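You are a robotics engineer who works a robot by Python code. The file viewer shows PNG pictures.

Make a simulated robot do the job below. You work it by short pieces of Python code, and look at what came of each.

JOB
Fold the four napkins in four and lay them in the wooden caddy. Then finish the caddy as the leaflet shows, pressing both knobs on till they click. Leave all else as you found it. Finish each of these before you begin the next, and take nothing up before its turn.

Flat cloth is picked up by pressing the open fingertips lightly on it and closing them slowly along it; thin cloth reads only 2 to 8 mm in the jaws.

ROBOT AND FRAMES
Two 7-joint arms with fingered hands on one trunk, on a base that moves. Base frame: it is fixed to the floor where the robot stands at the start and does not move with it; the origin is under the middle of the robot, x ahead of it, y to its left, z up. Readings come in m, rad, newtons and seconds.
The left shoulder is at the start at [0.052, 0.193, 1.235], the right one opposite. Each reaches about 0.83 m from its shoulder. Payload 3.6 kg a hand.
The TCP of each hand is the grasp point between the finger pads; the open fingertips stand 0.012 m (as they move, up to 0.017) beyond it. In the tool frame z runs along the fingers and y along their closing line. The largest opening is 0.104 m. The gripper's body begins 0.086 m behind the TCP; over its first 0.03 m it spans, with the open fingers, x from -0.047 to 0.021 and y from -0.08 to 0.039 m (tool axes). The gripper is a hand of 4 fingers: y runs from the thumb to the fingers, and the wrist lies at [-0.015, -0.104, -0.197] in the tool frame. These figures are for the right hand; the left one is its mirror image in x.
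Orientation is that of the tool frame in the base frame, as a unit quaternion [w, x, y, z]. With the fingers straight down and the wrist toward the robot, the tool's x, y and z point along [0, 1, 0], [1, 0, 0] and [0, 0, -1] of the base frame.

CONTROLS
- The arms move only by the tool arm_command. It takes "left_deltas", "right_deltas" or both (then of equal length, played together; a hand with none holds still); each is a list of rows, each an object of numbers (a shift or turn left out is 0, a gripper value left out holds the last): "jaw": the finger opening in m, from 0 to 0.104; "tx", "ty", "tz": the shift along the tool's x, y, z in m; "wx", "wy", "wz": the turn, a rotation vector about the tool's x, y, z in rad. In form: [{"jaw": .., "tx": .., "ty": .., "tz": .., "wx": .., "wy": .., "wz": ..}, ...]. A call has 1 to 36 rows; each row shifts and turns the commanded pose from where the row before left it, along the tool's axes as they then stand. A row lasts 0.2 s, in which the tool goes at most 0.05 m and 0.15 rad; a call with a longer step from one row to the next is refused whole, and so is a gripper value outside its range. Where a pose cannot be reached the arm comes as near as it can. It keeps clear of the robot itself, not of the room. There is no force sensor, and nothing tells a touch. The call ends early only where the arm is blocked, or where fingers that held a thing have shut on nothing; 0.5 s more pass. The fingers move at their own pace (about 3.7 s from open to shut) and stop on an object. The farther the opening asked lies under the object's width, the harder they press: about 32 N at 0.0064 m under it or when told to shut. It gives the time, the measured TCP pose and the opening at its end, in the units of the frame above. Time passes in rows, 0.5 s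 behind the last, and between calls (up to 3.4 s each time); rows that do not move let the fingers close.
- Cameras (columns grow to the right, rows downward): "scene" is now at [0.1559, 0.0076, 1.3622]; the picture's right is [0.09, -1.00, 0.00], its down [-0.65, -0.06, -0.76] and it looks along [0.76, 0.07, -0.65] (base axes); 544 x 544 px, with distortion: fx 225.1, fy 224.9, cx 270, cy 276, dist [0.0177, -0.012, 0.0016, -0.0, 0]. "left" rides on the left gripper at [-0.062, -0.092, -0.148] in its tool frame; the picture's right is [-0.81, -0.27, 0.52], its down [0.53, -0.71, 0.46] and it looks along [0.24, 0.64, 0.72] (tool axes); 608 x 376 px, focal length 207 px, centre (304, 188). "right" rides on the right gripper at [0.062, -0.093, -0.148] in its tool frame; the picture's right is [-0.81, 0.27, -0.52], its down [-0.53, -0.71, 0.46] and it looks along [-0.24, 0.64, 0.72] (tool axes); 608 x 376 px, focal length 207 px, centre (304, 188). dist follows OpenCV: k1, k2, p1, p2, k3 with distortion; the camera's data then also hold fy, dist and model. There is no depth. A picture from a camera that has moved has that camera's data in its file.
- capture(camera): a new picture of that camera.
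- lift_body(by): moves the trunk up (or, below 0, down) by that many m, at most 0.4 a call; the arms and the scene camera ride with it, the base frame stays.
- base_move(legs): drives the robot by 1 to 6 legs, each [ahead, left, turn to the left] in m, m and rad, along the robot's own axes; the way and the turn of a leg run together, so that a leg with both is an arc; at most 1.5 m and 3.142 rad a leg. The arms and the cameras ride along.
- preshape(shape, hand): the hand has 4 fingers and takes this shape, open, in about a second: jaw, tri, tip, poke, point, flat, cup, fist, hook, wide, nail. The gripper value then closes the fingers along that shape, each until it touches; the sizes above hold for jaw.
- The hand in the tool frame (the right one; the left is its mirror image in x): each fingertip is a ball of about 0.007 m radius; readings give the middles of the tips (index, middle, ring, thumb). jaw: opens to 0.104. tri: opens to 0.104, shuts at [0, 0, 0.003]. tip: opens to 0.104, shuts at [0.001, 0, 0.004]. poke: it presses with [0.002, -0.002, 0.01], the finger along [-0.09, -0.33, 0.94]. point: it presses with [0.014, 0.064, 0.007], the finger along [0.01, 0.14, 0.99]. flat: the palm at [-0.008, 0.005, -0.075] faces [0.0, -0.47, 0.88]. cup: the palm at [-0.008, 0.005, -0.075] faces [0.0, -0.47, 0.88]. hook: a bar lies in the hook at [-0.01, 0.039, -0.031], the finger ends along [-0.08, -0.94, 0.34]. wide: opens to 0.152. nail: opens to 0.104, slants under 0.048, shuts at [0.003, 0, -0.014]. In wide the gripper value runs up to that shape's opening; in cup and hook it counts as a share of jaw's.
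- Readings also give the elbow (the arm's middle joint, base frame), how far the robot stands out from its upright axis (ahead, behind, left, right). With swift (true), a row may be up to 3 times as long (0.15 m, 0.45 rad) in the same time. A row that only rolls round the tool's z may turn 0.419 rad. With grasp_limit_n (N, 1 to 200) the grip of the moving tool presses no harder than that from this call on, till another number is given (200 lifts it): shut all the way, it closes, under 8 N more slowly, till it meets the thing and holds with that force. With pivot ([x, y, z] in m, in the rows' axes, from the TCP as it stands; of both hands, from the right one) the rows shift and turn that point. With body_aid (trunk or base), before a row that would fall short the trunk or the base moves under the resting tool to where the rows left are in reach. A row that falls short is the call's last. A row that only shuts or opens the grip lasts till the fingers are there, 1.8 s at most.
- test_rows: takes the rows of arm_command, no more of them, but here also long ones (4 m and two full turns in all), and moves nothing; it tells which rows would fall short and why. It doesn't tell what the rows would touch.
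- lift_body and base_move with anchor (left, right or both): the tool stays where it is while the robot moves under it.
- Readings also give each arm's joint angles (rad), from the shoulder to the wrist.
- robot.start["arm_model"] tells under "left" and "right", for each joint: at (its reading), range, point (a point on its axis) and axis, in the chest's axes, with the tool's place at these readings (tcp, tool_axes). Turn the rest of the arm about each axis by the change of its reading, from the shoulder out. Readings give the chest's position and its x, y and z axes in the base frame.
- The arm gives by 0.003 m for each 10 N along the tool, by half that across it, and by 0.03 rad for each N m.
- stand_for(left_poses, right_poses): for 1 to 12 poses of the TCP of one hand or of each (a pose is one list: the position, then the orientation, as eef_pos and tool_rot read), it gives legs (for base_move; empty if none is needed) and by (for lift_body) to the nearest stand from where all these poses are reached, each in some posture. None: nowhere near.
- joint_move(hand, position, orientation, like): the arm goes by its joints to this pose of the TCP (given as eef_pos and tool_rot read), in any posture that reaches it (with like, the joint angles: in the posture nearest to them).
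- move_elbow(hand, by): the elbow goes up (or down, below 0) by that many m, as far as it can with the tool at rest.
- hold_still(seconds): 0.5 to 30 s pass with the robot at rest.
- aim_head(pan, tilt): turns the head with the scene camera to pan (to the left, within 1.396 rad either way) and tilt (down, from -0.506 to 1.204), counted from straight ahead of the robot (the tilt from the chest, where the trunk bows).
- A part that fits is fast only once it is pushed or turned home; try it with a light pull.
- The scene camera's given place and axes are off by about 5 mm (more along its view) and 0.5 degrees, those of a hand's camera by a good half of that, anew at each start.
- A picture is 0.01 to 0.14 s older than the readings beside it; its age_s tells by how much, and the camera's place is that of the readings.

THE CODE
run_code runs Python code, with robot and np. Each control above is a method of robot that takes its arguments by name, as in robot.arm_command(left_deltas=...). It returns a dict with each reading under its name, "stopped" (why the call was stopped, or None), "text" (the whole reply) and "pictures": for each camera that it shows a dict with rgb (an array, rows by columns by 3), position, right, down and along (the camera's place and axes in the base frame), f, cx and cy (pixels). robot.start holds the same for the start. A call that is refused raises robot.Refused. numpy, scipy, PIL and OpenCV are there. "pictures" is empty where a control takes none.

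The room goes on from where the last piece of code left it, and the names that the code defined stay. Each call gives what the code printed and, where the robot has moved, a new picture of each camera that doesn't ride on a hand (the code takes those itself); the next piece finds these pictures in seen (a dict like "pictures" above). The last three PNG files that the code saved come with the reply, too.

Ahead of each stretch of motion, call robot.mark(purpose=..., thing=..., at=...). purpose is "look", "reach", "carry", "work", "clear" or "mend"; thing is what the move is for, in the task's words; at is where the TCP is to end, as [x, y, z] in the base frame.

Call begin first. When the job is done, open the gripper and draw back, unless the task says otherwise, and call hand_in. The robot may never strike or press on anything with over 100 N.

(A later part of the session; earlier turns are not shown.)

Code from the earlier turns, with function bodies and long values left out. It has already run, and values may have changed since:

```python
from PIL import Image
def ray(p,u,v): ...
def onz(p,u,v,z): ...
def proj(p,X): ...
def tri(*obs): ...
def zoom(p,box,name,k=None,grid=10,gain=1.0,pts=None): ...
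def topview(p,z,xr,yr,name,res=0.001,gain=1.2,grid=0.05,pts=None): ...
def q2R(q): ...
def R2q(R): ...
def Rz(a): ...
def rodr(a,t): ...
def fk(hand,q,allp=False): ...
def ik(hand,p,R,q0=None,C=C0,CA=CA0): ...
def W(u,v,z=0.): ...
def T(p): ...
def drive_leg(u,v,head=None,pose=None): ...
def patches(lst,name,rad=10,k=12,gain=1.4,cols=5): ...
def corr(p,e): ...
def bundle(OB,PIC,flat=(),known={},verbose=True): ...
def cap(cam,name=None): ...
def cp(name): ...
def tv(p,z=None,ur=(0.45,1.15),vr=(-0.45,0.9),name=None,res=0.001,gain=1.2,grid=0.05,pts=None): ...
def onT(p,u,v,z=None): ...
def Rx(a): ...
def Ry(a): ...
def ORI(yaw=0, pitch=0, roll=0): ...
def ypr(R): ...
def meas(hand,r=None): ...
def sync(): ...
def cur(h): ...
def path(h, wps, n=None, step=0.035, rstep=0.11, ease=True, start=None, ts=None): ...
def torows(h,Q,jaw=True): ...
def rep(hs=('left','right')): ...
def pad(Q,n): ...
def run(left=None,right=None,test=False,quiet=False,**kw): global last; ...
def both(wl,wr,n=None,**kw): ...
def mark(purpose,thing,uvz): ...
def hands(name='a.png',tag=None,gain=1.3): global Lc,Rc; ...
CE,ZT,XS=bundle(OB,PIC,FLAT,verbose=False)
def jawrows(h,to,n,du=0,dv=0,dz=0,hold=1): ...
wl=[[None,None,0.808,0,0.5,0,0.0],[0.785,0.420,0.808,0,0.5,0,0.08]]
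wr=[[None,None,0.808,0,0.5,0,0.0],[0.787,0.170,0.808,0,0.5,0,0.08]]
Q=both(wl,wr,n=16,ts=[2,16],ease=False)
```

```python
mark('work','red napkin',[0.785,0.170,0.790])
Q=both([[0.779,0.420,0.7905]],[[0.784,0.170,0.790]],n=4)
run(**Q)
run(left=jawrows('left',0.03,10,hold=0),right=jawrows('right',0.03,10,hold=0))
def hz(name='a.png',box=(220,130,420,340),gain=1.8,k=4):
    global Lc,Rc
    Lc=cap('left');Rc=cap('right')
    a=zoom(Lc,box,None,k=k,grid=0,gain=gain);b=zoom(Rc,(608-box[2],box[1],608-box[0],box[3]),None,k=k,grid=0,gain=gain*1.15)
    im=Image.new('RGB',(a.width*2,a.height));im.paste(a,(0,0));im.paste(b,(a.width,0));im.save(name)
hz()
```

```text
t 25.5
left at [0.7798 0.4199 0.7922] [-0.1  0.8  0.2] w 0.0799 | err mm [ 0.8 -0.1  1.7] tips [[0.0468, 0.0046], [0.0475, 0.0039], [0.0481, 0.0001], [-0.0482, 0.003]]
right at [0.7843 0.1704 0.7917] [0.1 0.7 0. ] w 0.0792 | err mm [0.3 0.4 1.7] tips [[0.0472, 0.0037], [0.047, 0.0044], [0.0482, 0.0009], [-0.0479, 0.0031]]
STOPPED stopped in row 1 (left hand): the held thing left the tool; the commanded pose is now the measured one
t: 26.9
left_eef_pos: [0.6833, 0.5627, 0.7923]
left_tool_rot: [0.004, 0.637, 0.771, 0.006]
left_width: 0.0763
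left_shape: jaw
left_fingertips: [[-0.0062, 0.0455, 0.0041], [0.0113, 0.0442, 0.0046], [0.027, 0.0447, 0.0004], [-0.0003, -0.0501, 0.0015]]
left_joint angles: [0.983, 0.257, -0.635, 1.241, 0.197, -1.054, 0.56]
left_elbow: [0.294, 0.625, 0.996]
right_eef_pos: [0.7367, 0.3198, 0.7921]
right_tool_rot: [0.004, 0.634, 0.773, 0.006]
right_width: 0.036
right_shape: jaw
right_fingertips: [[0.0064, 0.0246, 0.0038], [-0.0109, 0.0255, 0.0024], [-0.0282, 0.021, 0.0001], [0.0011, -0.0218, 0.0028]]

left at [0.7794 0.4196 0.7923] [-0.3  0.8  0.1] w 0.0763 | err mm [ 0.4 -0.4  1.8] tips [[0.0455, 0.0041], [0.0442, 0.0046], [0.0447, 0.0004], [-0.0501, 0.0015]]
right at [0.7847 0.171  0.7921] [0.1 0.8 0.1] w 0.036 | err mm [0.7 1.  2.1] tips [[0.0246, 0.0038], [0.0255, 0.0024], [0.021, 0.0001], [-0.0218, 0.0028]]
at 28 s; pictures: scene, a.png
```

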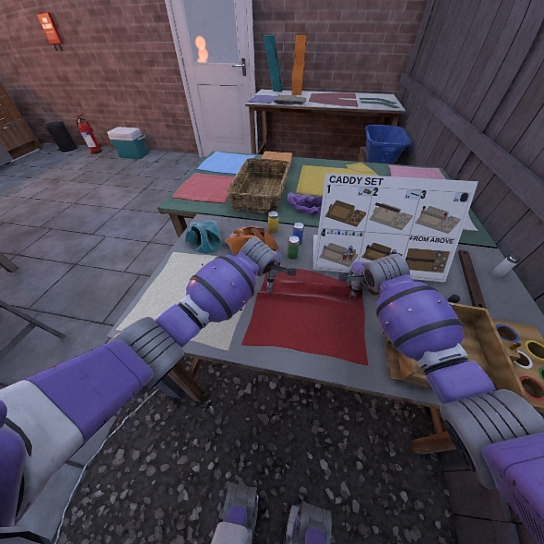

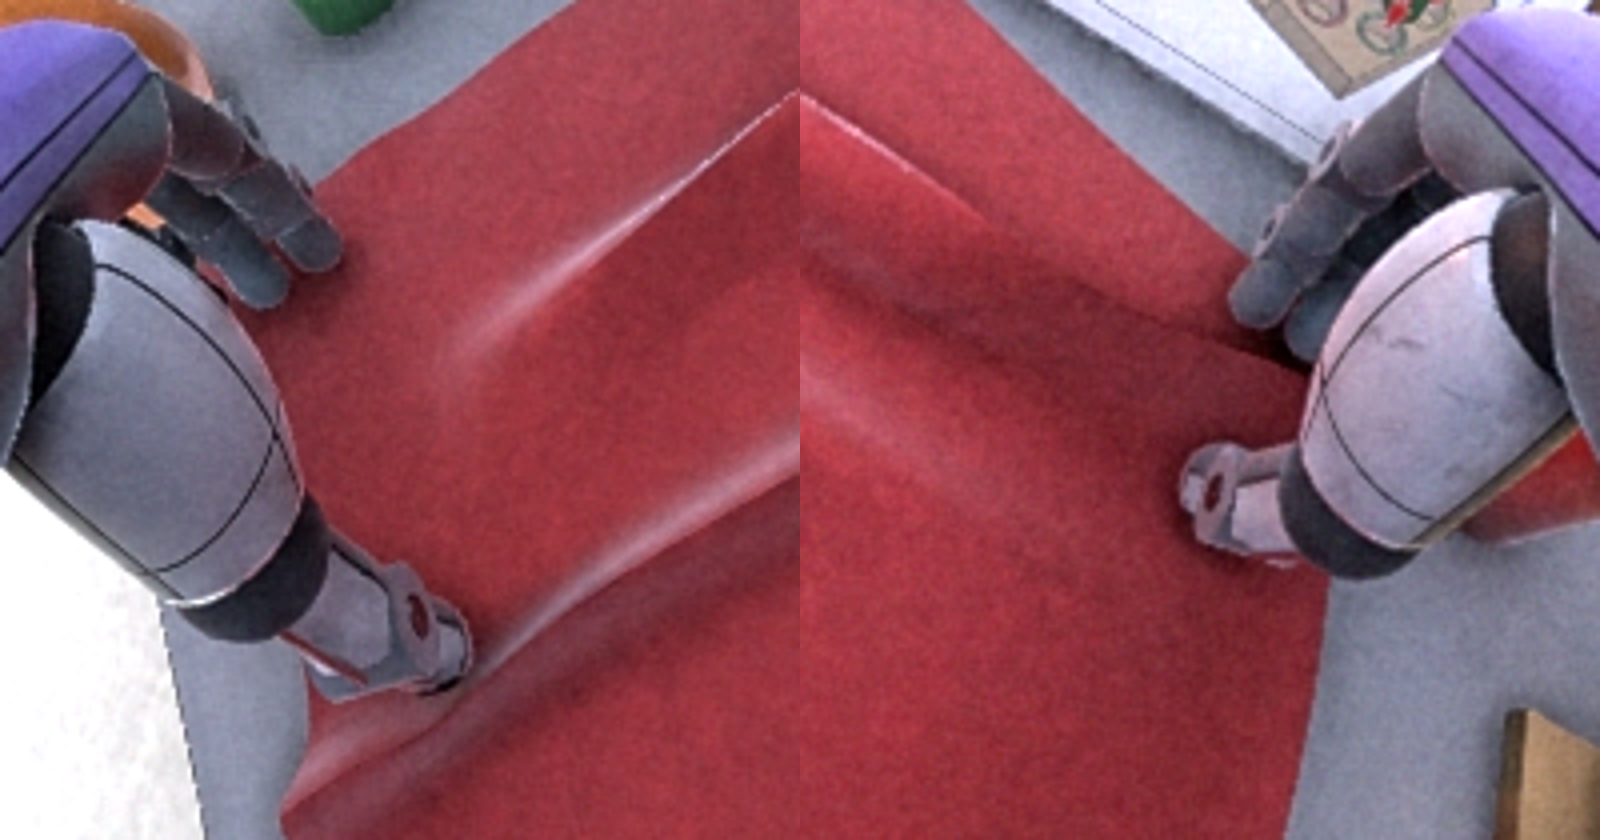

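```python
sync()
def shut(hs,lim=7,n=3,dz=0,test=False):
    Q={}
    for h in hs:
        c=cur(h);c[2]+=dz;a=[c.copy()] if dz else []
        c[6]=0;Q[h]=np.array(a+[c.copy()]*n)
    return run(**Q,grasp_limit_n=lim)
shut(('left','right'),7,n=10,dz=-0.002)
hz()
```

```text
t 33.1
left at [0.7801 0.4194 0.7938] [-0.3  0.8 -0.1] w 0.0 | err mm [ 0.8 -0.3  3.5] tips [[0.0009, 0.0037], [0.0001, 0.0048], [-0.0006, 0.0], [-0.0133, 0.0038]]
right at [0.7851 0.1718 0.7934] [0.1 1.  0.2] w 0.0 | err mm [0.4 0.8 3.3] tips [[0.0071, 0.0048], [0.0037, 0.0047], [-0.0001, -0.0005], [-0.0101, 0.0038]]
at 33 s; pictures: scene, a.png
```

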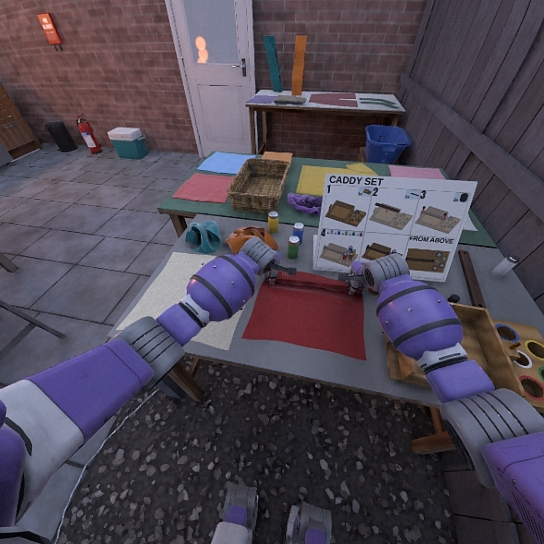

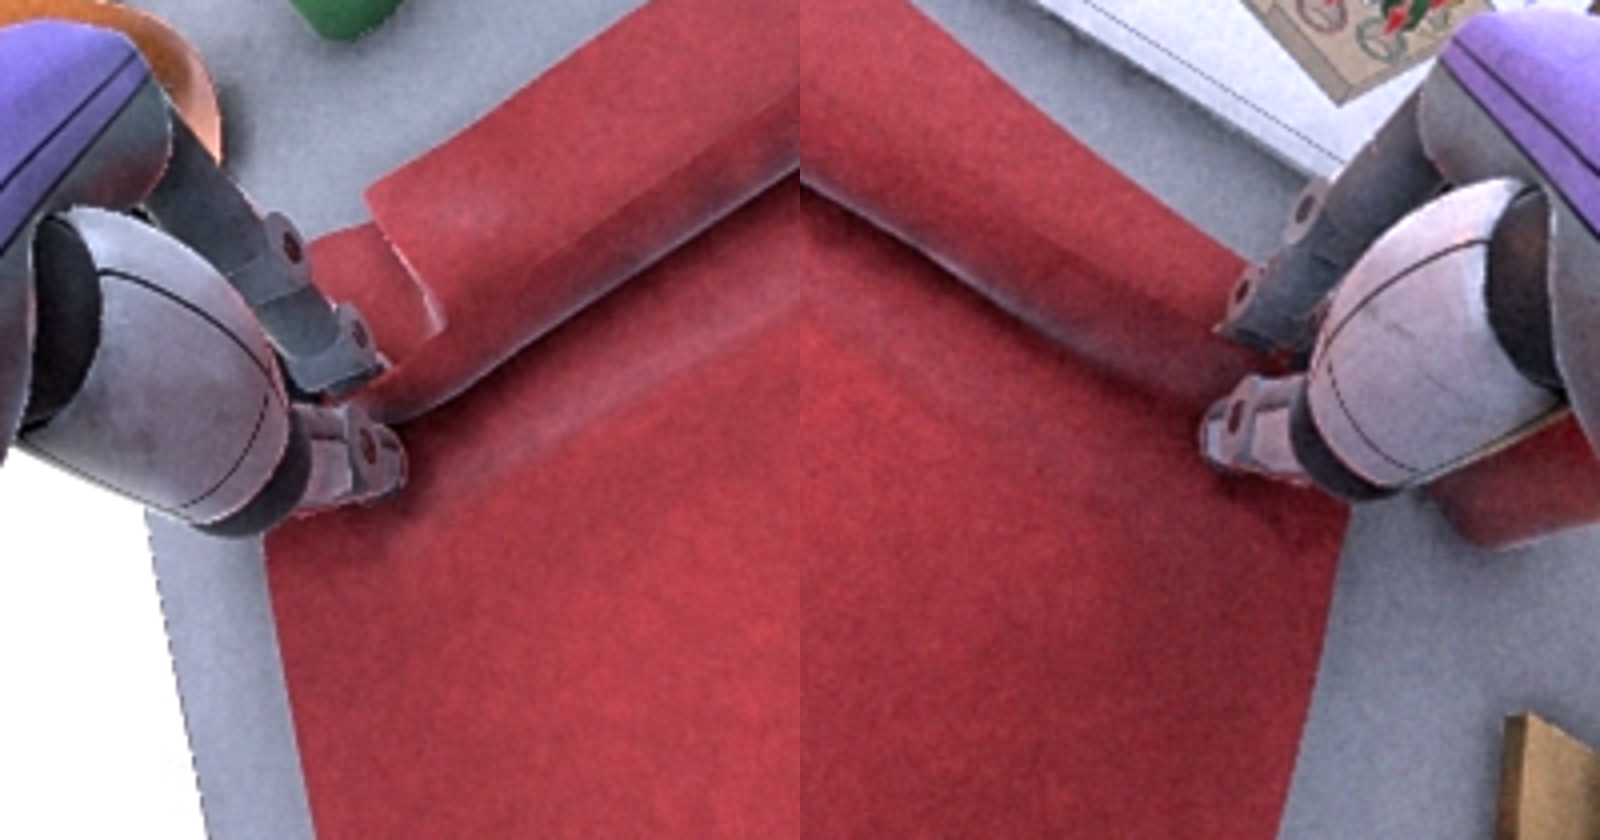

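```python
def top(name='c.png',ur=(0.45,0.95),vr=(0.0,0.6),res=0.0006,gain=1.6,z=None,pts=None):
    global Sc
    Sc=cap('scene');return tv(Sc,z=z,ur=ur,vr=vr,res=res,name=name,gain=gain,pts=pts)
top()
tv(Lc,ur=(0.55,0.95),vr=(0.1,0.55),res=0.0005,name='b.png',gain=1.6)
```

```text
at 33 s; pictures: c.png, b.png
```

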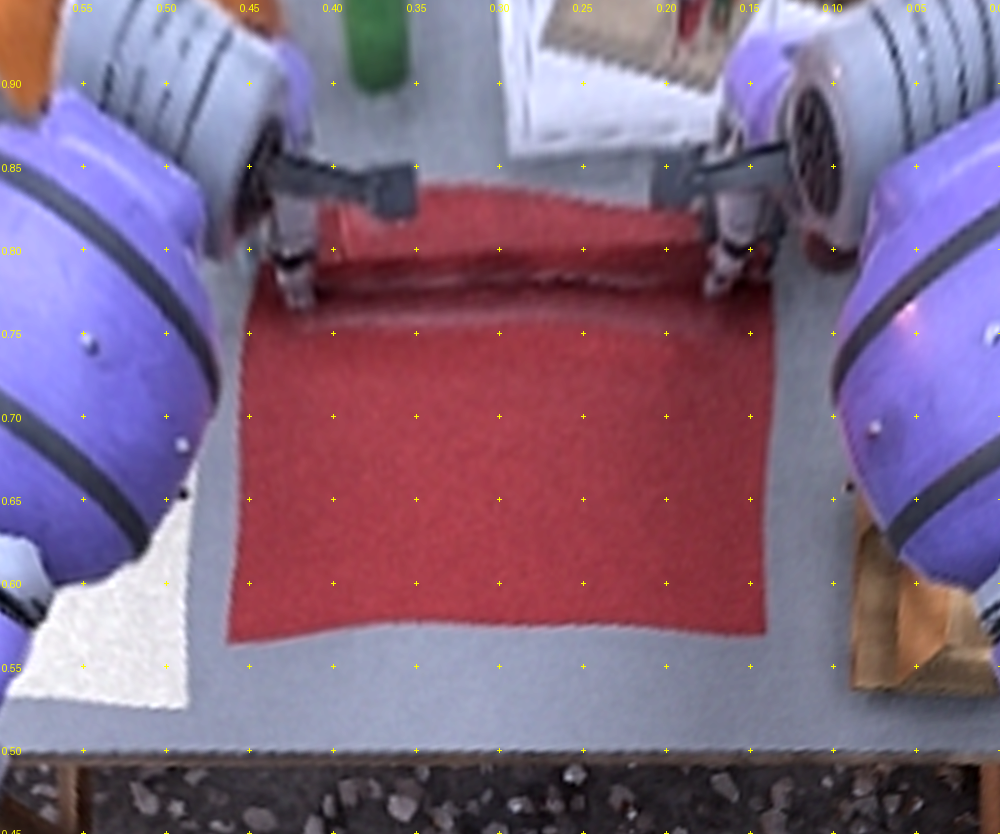

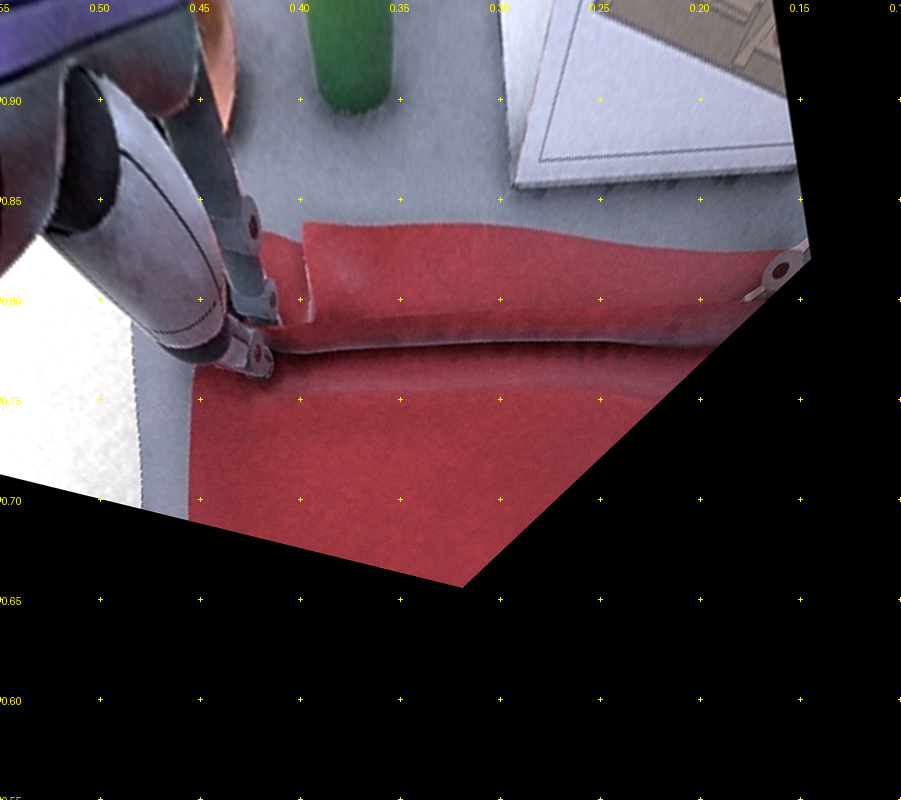

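```python
mark('mend','red napkin',[0.72,0.18,0.82])
def openrows(h,to,n=3):
    c=cur(h);c[6]=to;return np.array([c]*n)
Q=both([[None,None,0.7915]],[[None,None,0.7912]],n=1,ease=False)
for h in Q: 
    c=Q[h][-1].copy();c[6]=0.08;Q[h]=np.vstack([Q[h],[c,c]])
run(**Q)
run(**both([[None,None,0.81],[0.72,0.415,0.835]],[[None,None,0.81],[0.72,0.18,0.835]],n=6))
top();hands()
```

```text
t 34.9
left at [0.7801 0.4193 0.7921] [-0.3  0.8  0.1] w 0.0796 | err mm [ 0.7 -0.4  0.6] tips [[0.0471, 0.0035], [0.0484, 0.0045], [0.0469, 0.0], [-0.0497, 0.0021]]
right at [0.7853 0.1711 0.7922] [0.1 0.9 0.2] w 0.0821 | err mm [0.6 0.1 1. ] tips [[0.0448, 0.0043], [0.0484, 0.004], [0.0434, 0.0], [-0.0478, 0.0027]]
t 36.8
left at [0.7201 0.4149 0.8347] [-0.1  0.8  0.1] w 0.0814 | err mm [ 0.1 -0.1 -0.3] tips [[0.0471, 0.0035], [0.0473, 0.0041], [0.0482, 0.0001], [-0.0479, 0.0035]]
right at [0.7201 0.1792 0.8351] [0.1 0.9 0.2] w 0.0817 | err mm [ 0.1 -0.8  0.1] tips [[0.0466, 0.005], [0.0482, 0.0038], [0.0472, -0.0005], [-0.0478, 0.0027]]
at 37 s; pictures: scene, c.png, a.png
```

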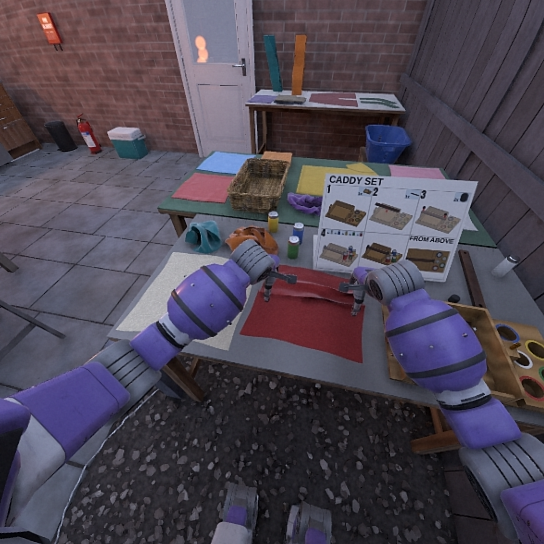

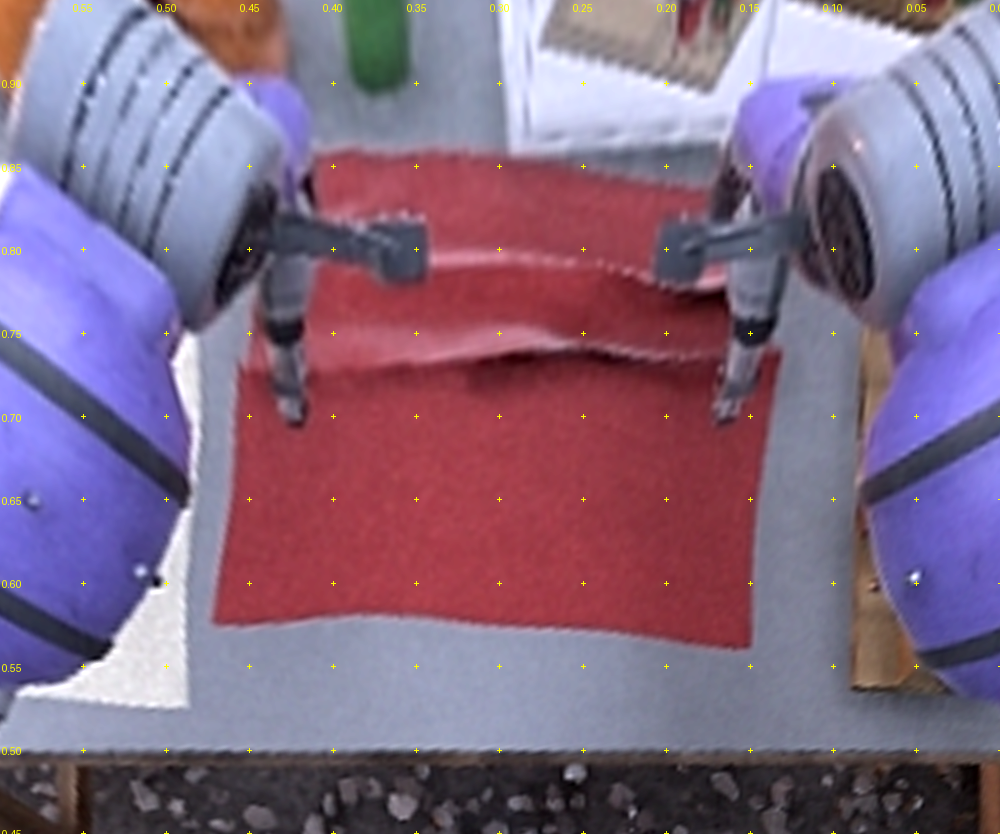

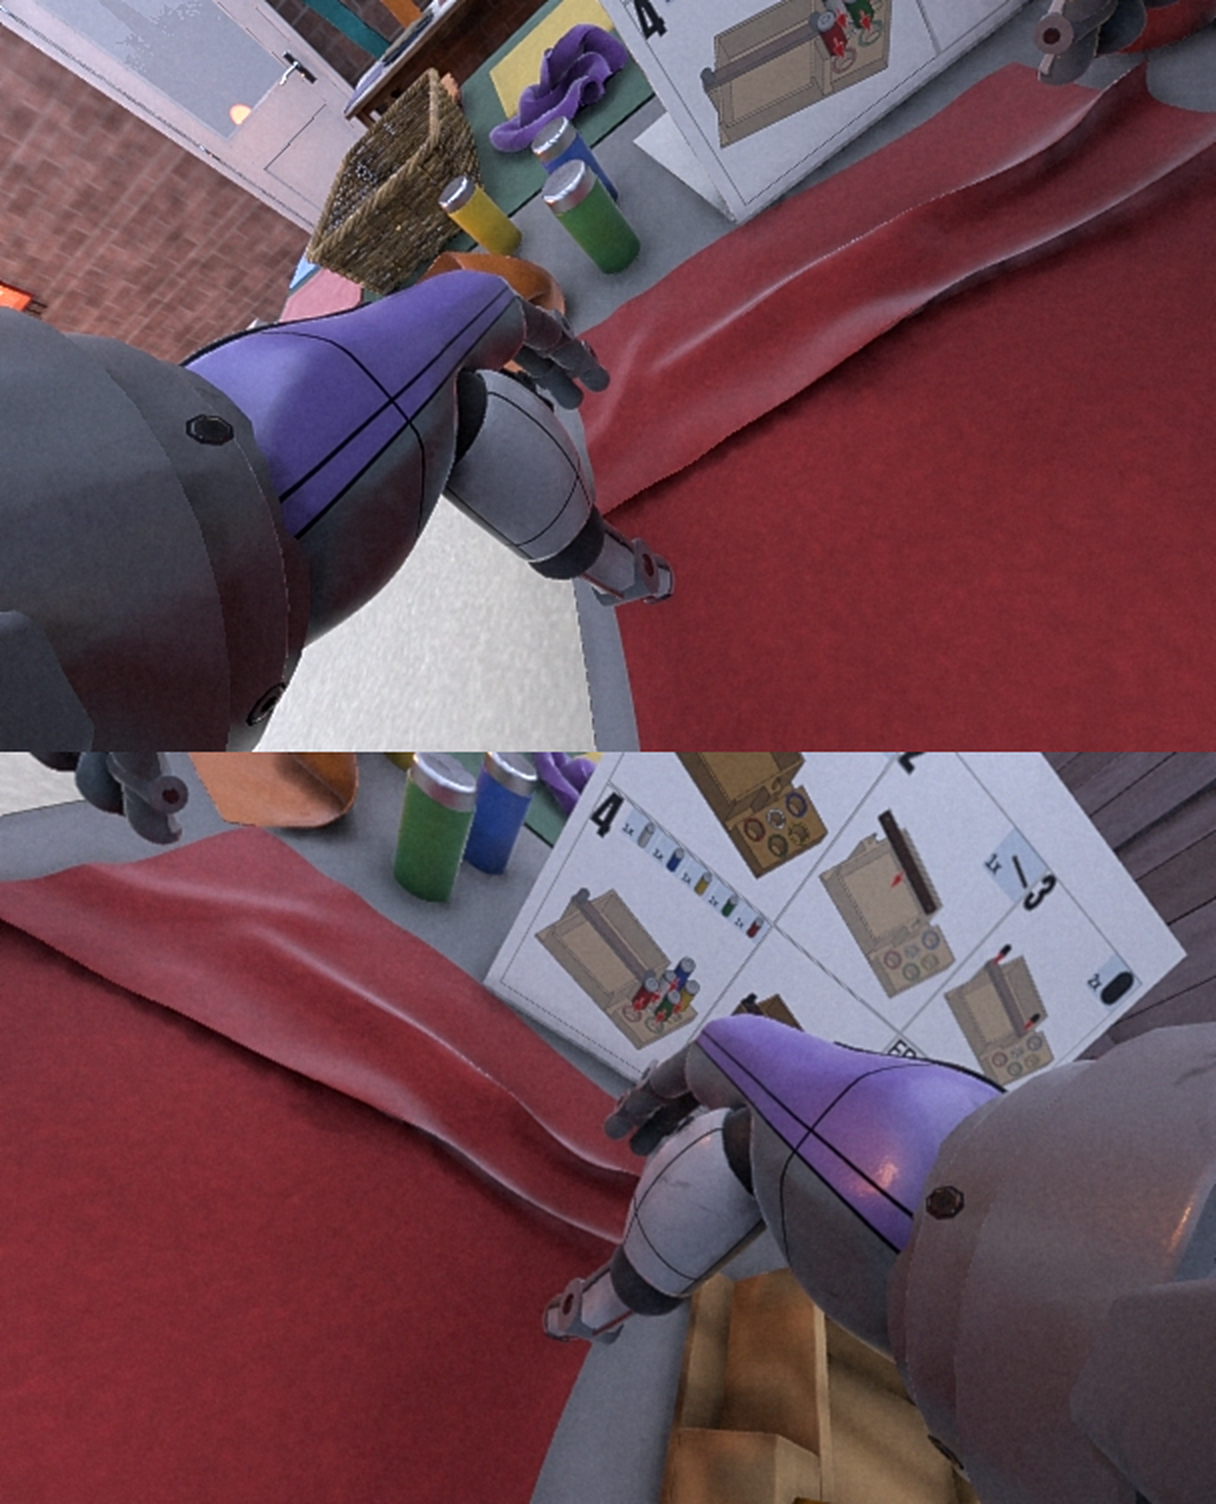

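```python
mark('reach','red napkin',[0.712,0.174,0.79])
run(**both([[0.7195,0.419,0.805,0,0.6,0,0.07],[None,None,0.7905]],[[0.712,0.174,0.805,0,0.6,0,0.07],[None,None,0.7902]],n=5))
mark('work','red napkin',[0.712,0.174,0.79])
shut(('left','right'),7,n=8)
hz();top()
```

```text
t 38.3
left at [0.7204 0.4184 0.7926] [-0.3  0.7  0. ] w 0.0716 | err mm [ 0.9 -0.6  2.1] tips [[0.042, 0.0032], [0.0421, 0.0043], [0.0432, -0.0001], [-0.0424, 0.0033]]
right at [0.7118 0.1741 0.7921] [0.1 0.7 0.3] w 0.0691 | err mm [-0.2  0.1  1.9] tips [[0.0414, 0.0045], [0.0415, 0.004], [0.0402, -0.0002], [-0.0419, 0.0027]]
t 43.1
left at [0.7197 0.4179 0.7934] [ 0.3  0.7 -0.2] w 0.0 | err mm [ 0.2 -1.1  2.9] tips [[0.0024, 0.0039], [0.003, 0.0032], [-0.0004, 0.0011], [-0.0134, 0.0044]]
right at [0.7124 0.1751 0.7934] [0.1 1.1 0.3] w 0.0 | err mm [0.4 1.1 3.2] tips [[0.0032, 0.0048], [0.0036, 0.0037], [0.0002, 0.0004], [-0.0121, 0.0036]]
at 43 s; pictures: scene, a.png, c.png
```

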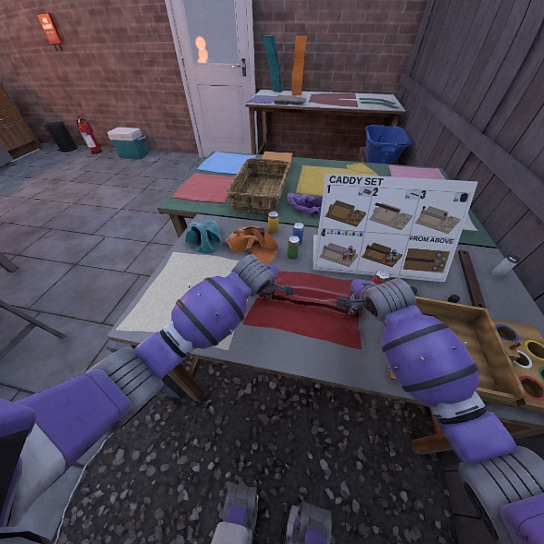

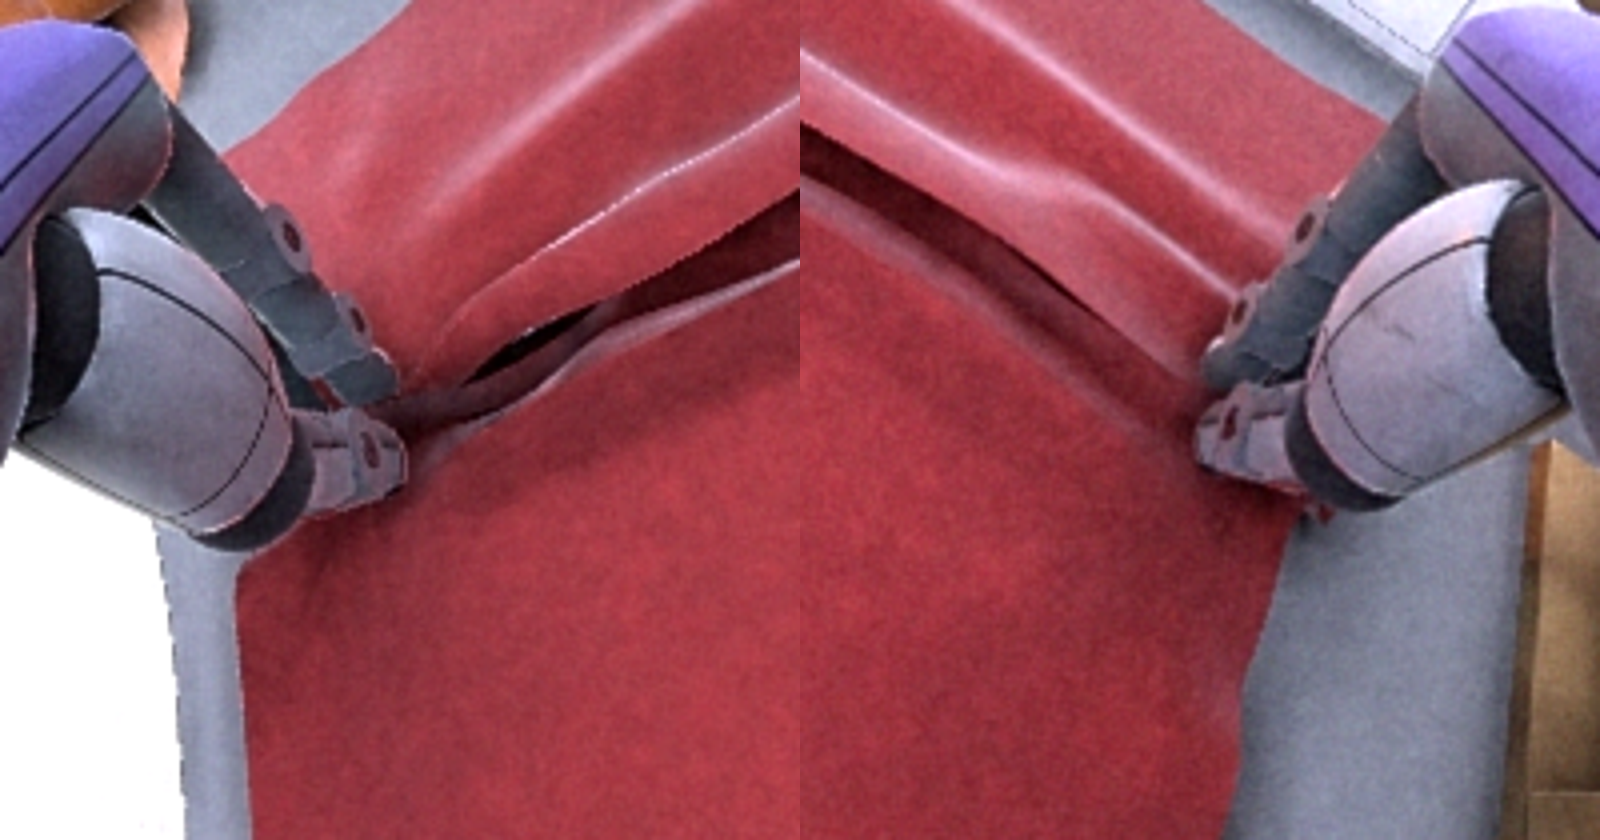

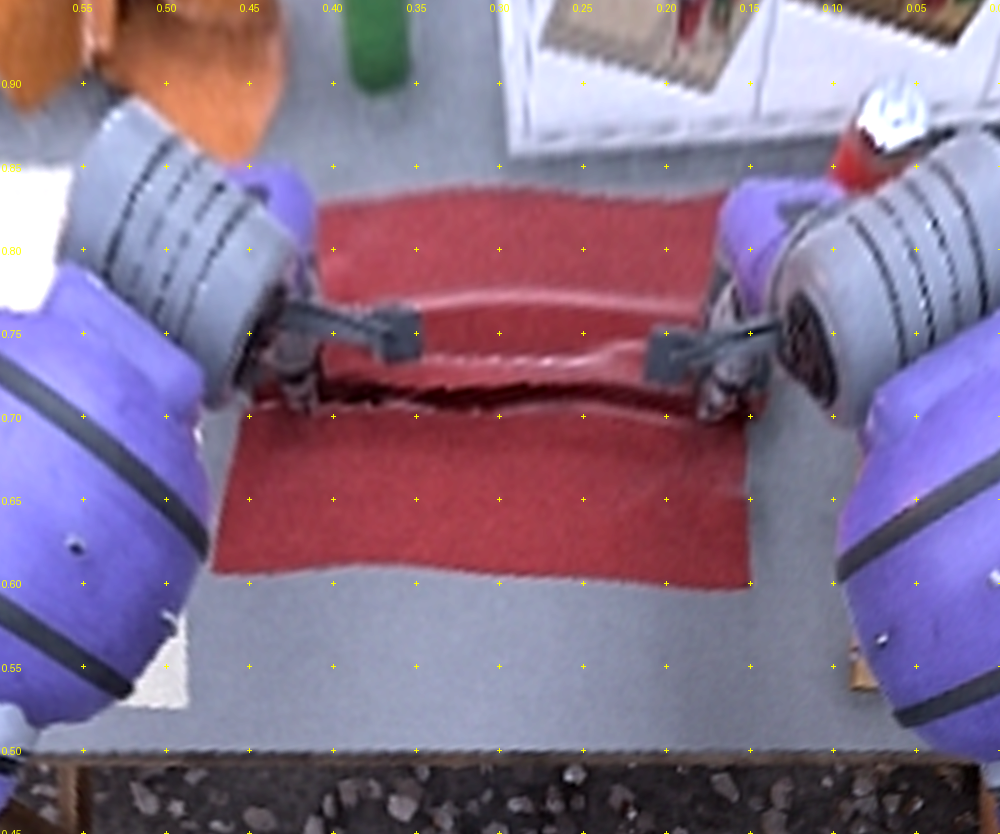

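```python
run(**both([[0.72,0.421,0.83],[0.74,0.421,0.95,0,15,0]],[[0.714,0.172,0.83],[0.74,0.172,0.95,0,15,0]],n=10))
hands();Sc=cap('scene');zoom(Sc,(200,200,420,380),'b.png',grid=0,gain=1.5)
```

```text
t 45.5
left at [0.7408 0.4213 0.9505] [ 0.  14.8  0.3] w 0.0 | err mm [0.8 0.3 0.5] tips [[0.0024, 0.0039], [0.003, 0.0032], [-0.0004, 0.0011], [-0.0111, 0.004]]
right at [0.7399 0.1715 0.9502] [ 0.1 15.3 -0.1] w 0.0 | err mm [-0.1 -0.5  0.2] tips [[0.0032, 0.0048], [0.0021, 0.0027], [0.0002, 0.0004], [-0.0088, 0.0026]]
at 47 s; pictures: scene, a.png, b.png
```

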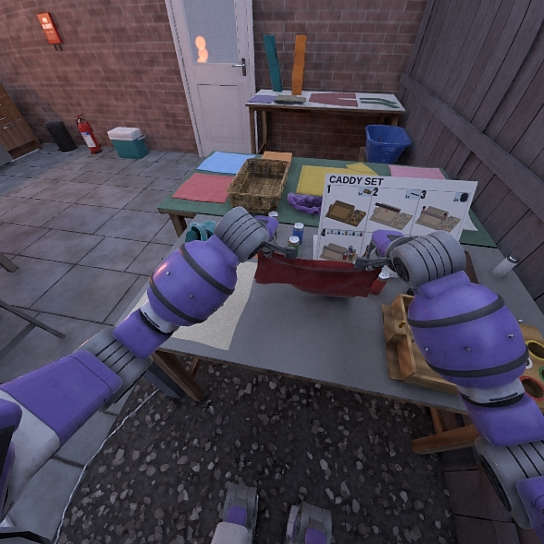

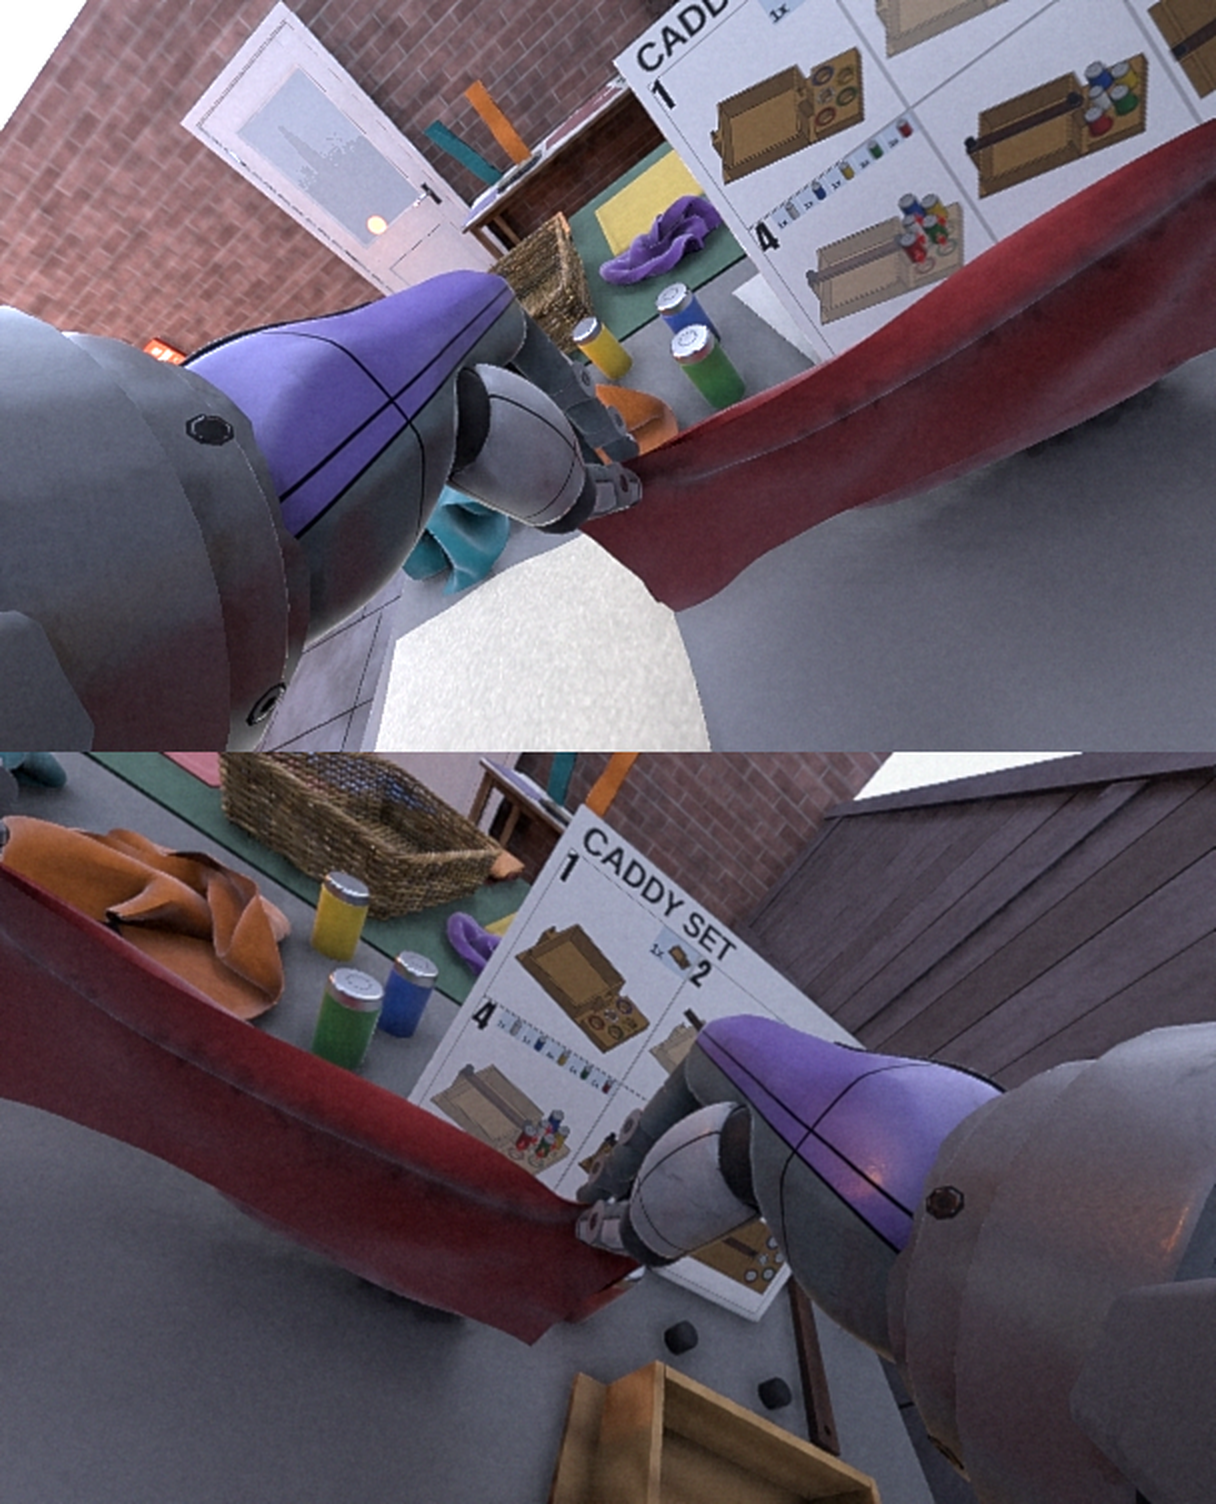

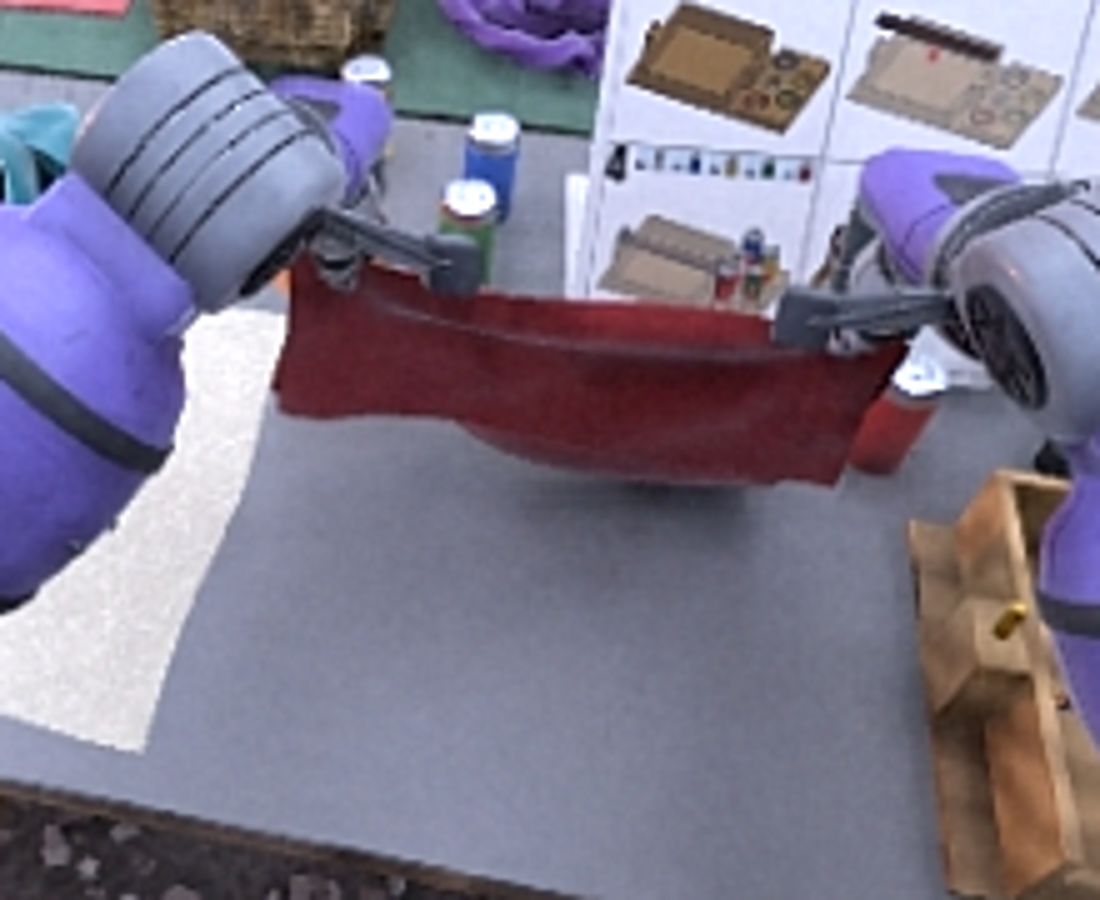

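```python
mark('work','red napkin',[0.60,0.172,0.81])
wl=[[0.745,0.422,0.925,0,18,0],[0.68,0.424,0.86,0,25,0],[0.60,0.425,0.81,0,30,0]]
wr=[[0.745,0.172,0.925,0,18,0],[0.68,0.173,0.86,0,25,0],[0.60,0.174,0.81,0,30,0]]
Q=both(wl,wr,n=14);run(**Q,test=True);run(**Q)
hands();top()
```

```text
every row is in reach
left fingertips at the last pose, as now bent (base frame): [[0.512, 0.528, 0.808], [0.509, 0.545, 0.809], [0.501, 0.561, 0.809], [0.499, 0.532, 0.801]]
right fingertips at the last pose, as now bent (base frame): [[0.559, 0.293, 0.807], [0.56, 0.276, 0.808], [0.56, 0.26, 0.809], [0.549, 0.285, 0.802]]
t 49.8
left at [0.6009 0.4251 0.8103] [-0.2 29.6  0.2] w 0.0 | err mm [0.9 0.1 0.3] tips [[0.0024, 0.0039], [0.003, 0.0032], [-0.0004, 0.0011], [-0.0111, 0.004]]
right at [0.5999 0.174  0.8098] [ 0.  29.8  0.2] w 0.0 | err mm [-0.1 -0.  -0.2] tips [[0.0032, 0.0048], [0.0021, 0.0027], [0.0002, 0.0004], [-0.0088, 0.0026]]
at 50 s; pictures: scene, a.png, c.png
```

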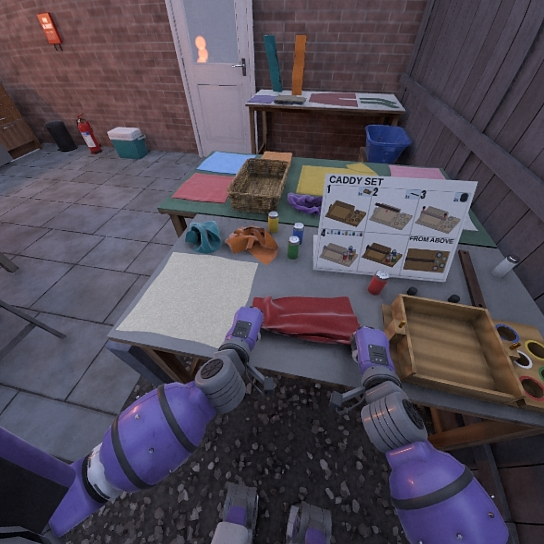

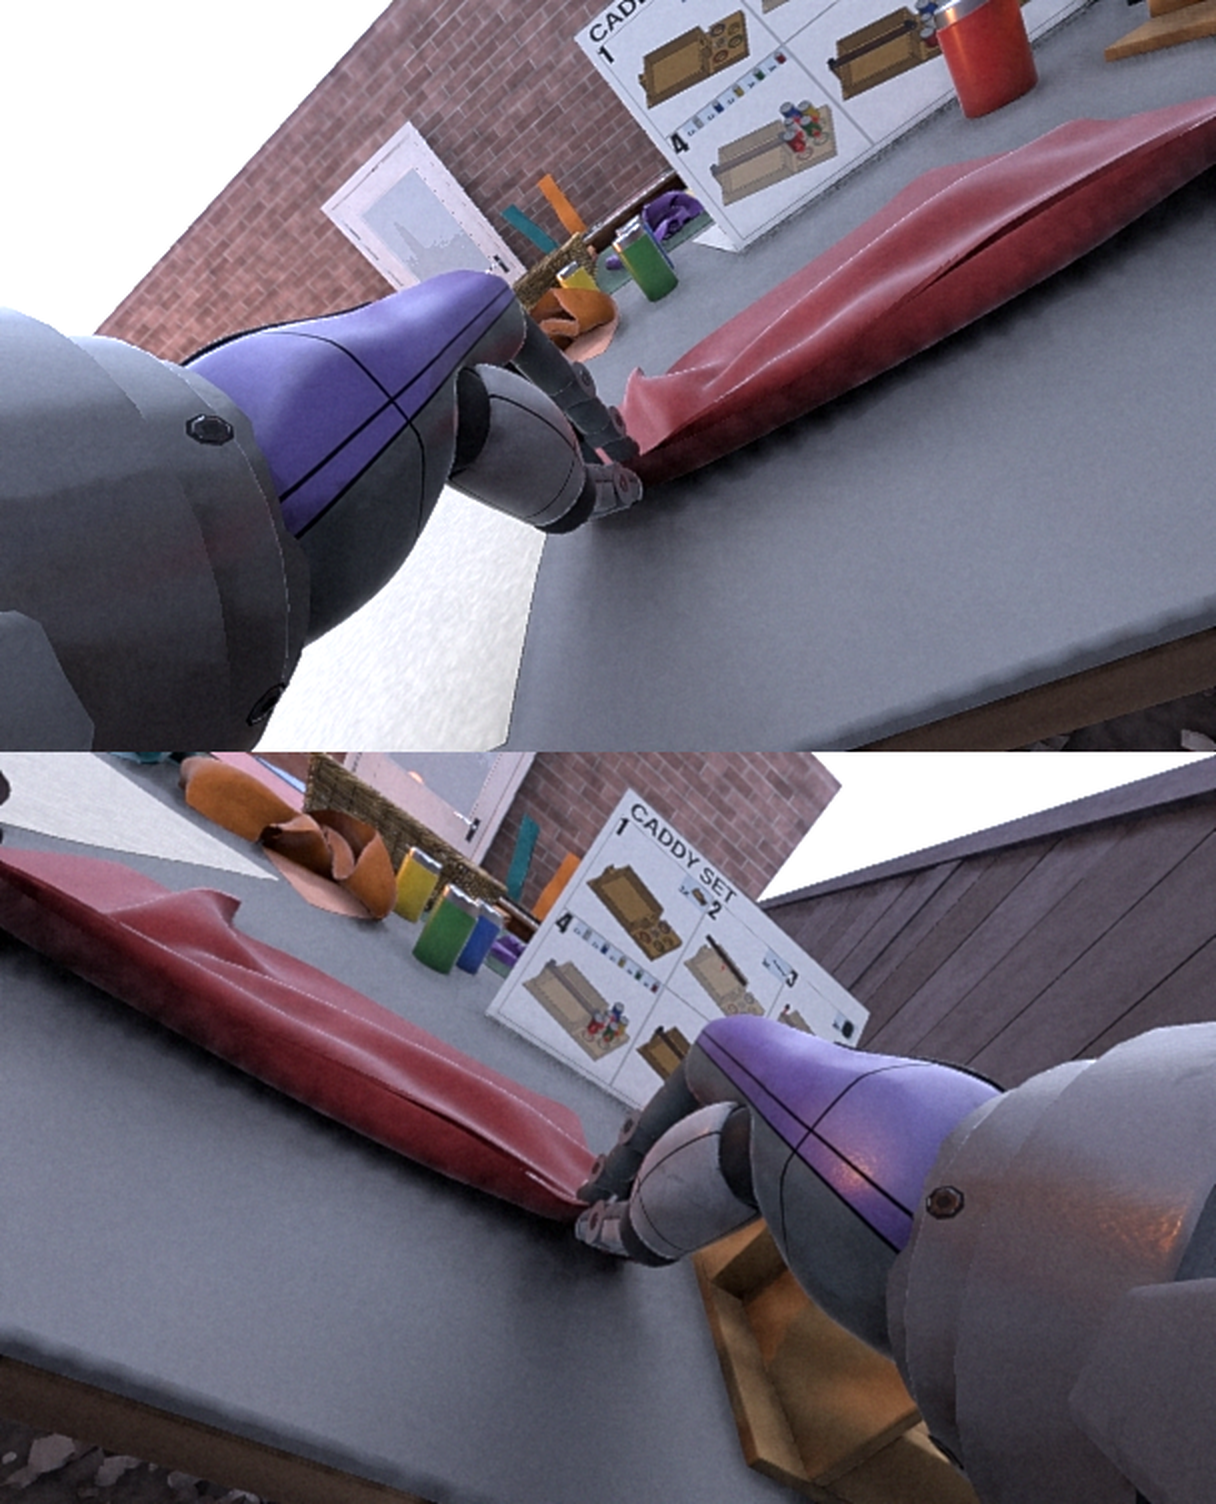

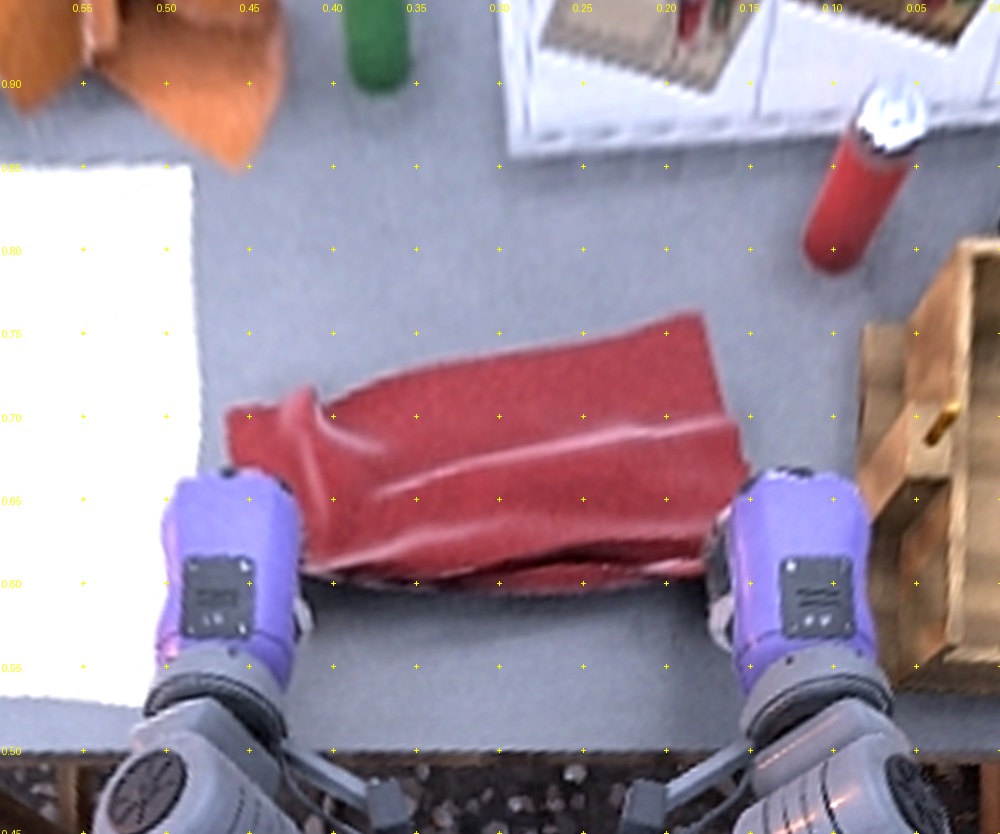

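```python
mark('clear','red napkin',[0.56,0.17,0.90])
run(left=openrows('left',0.04,1),right=openrows('right',0.04,1),quiet=True)
run(**both([[0.575,0.425,0.835],[0.56,0.45,0.90,0,20,0]],[[0.575,0.174,0.835],[0.56,0.16,0.90,0,20,0]],n=7))
hands();top()
```

```text
t 53.1
left at [0.5603 0.4502 0.9005] [-0.1 20.2 -0.1] w 0.0382 | err mm [0.3 0.2 0.5] tips [[0.0267, 0.004], [0.027, 0.0043], [0.0282, 0.0], [-0.0281, 0.0027]]
right at [0.56   0.1599 0.8995] [-0.  19.9  0.3] w 0.0396 | err mm [ 0.  -0.1 -0.5] tips [[0.0271, 0.0032], [0.027, 0.0038], [0.0277, 0.0014], [-0.0277, 0.0032]]
at 53 s; pictures: scene, a.png, c.png
```

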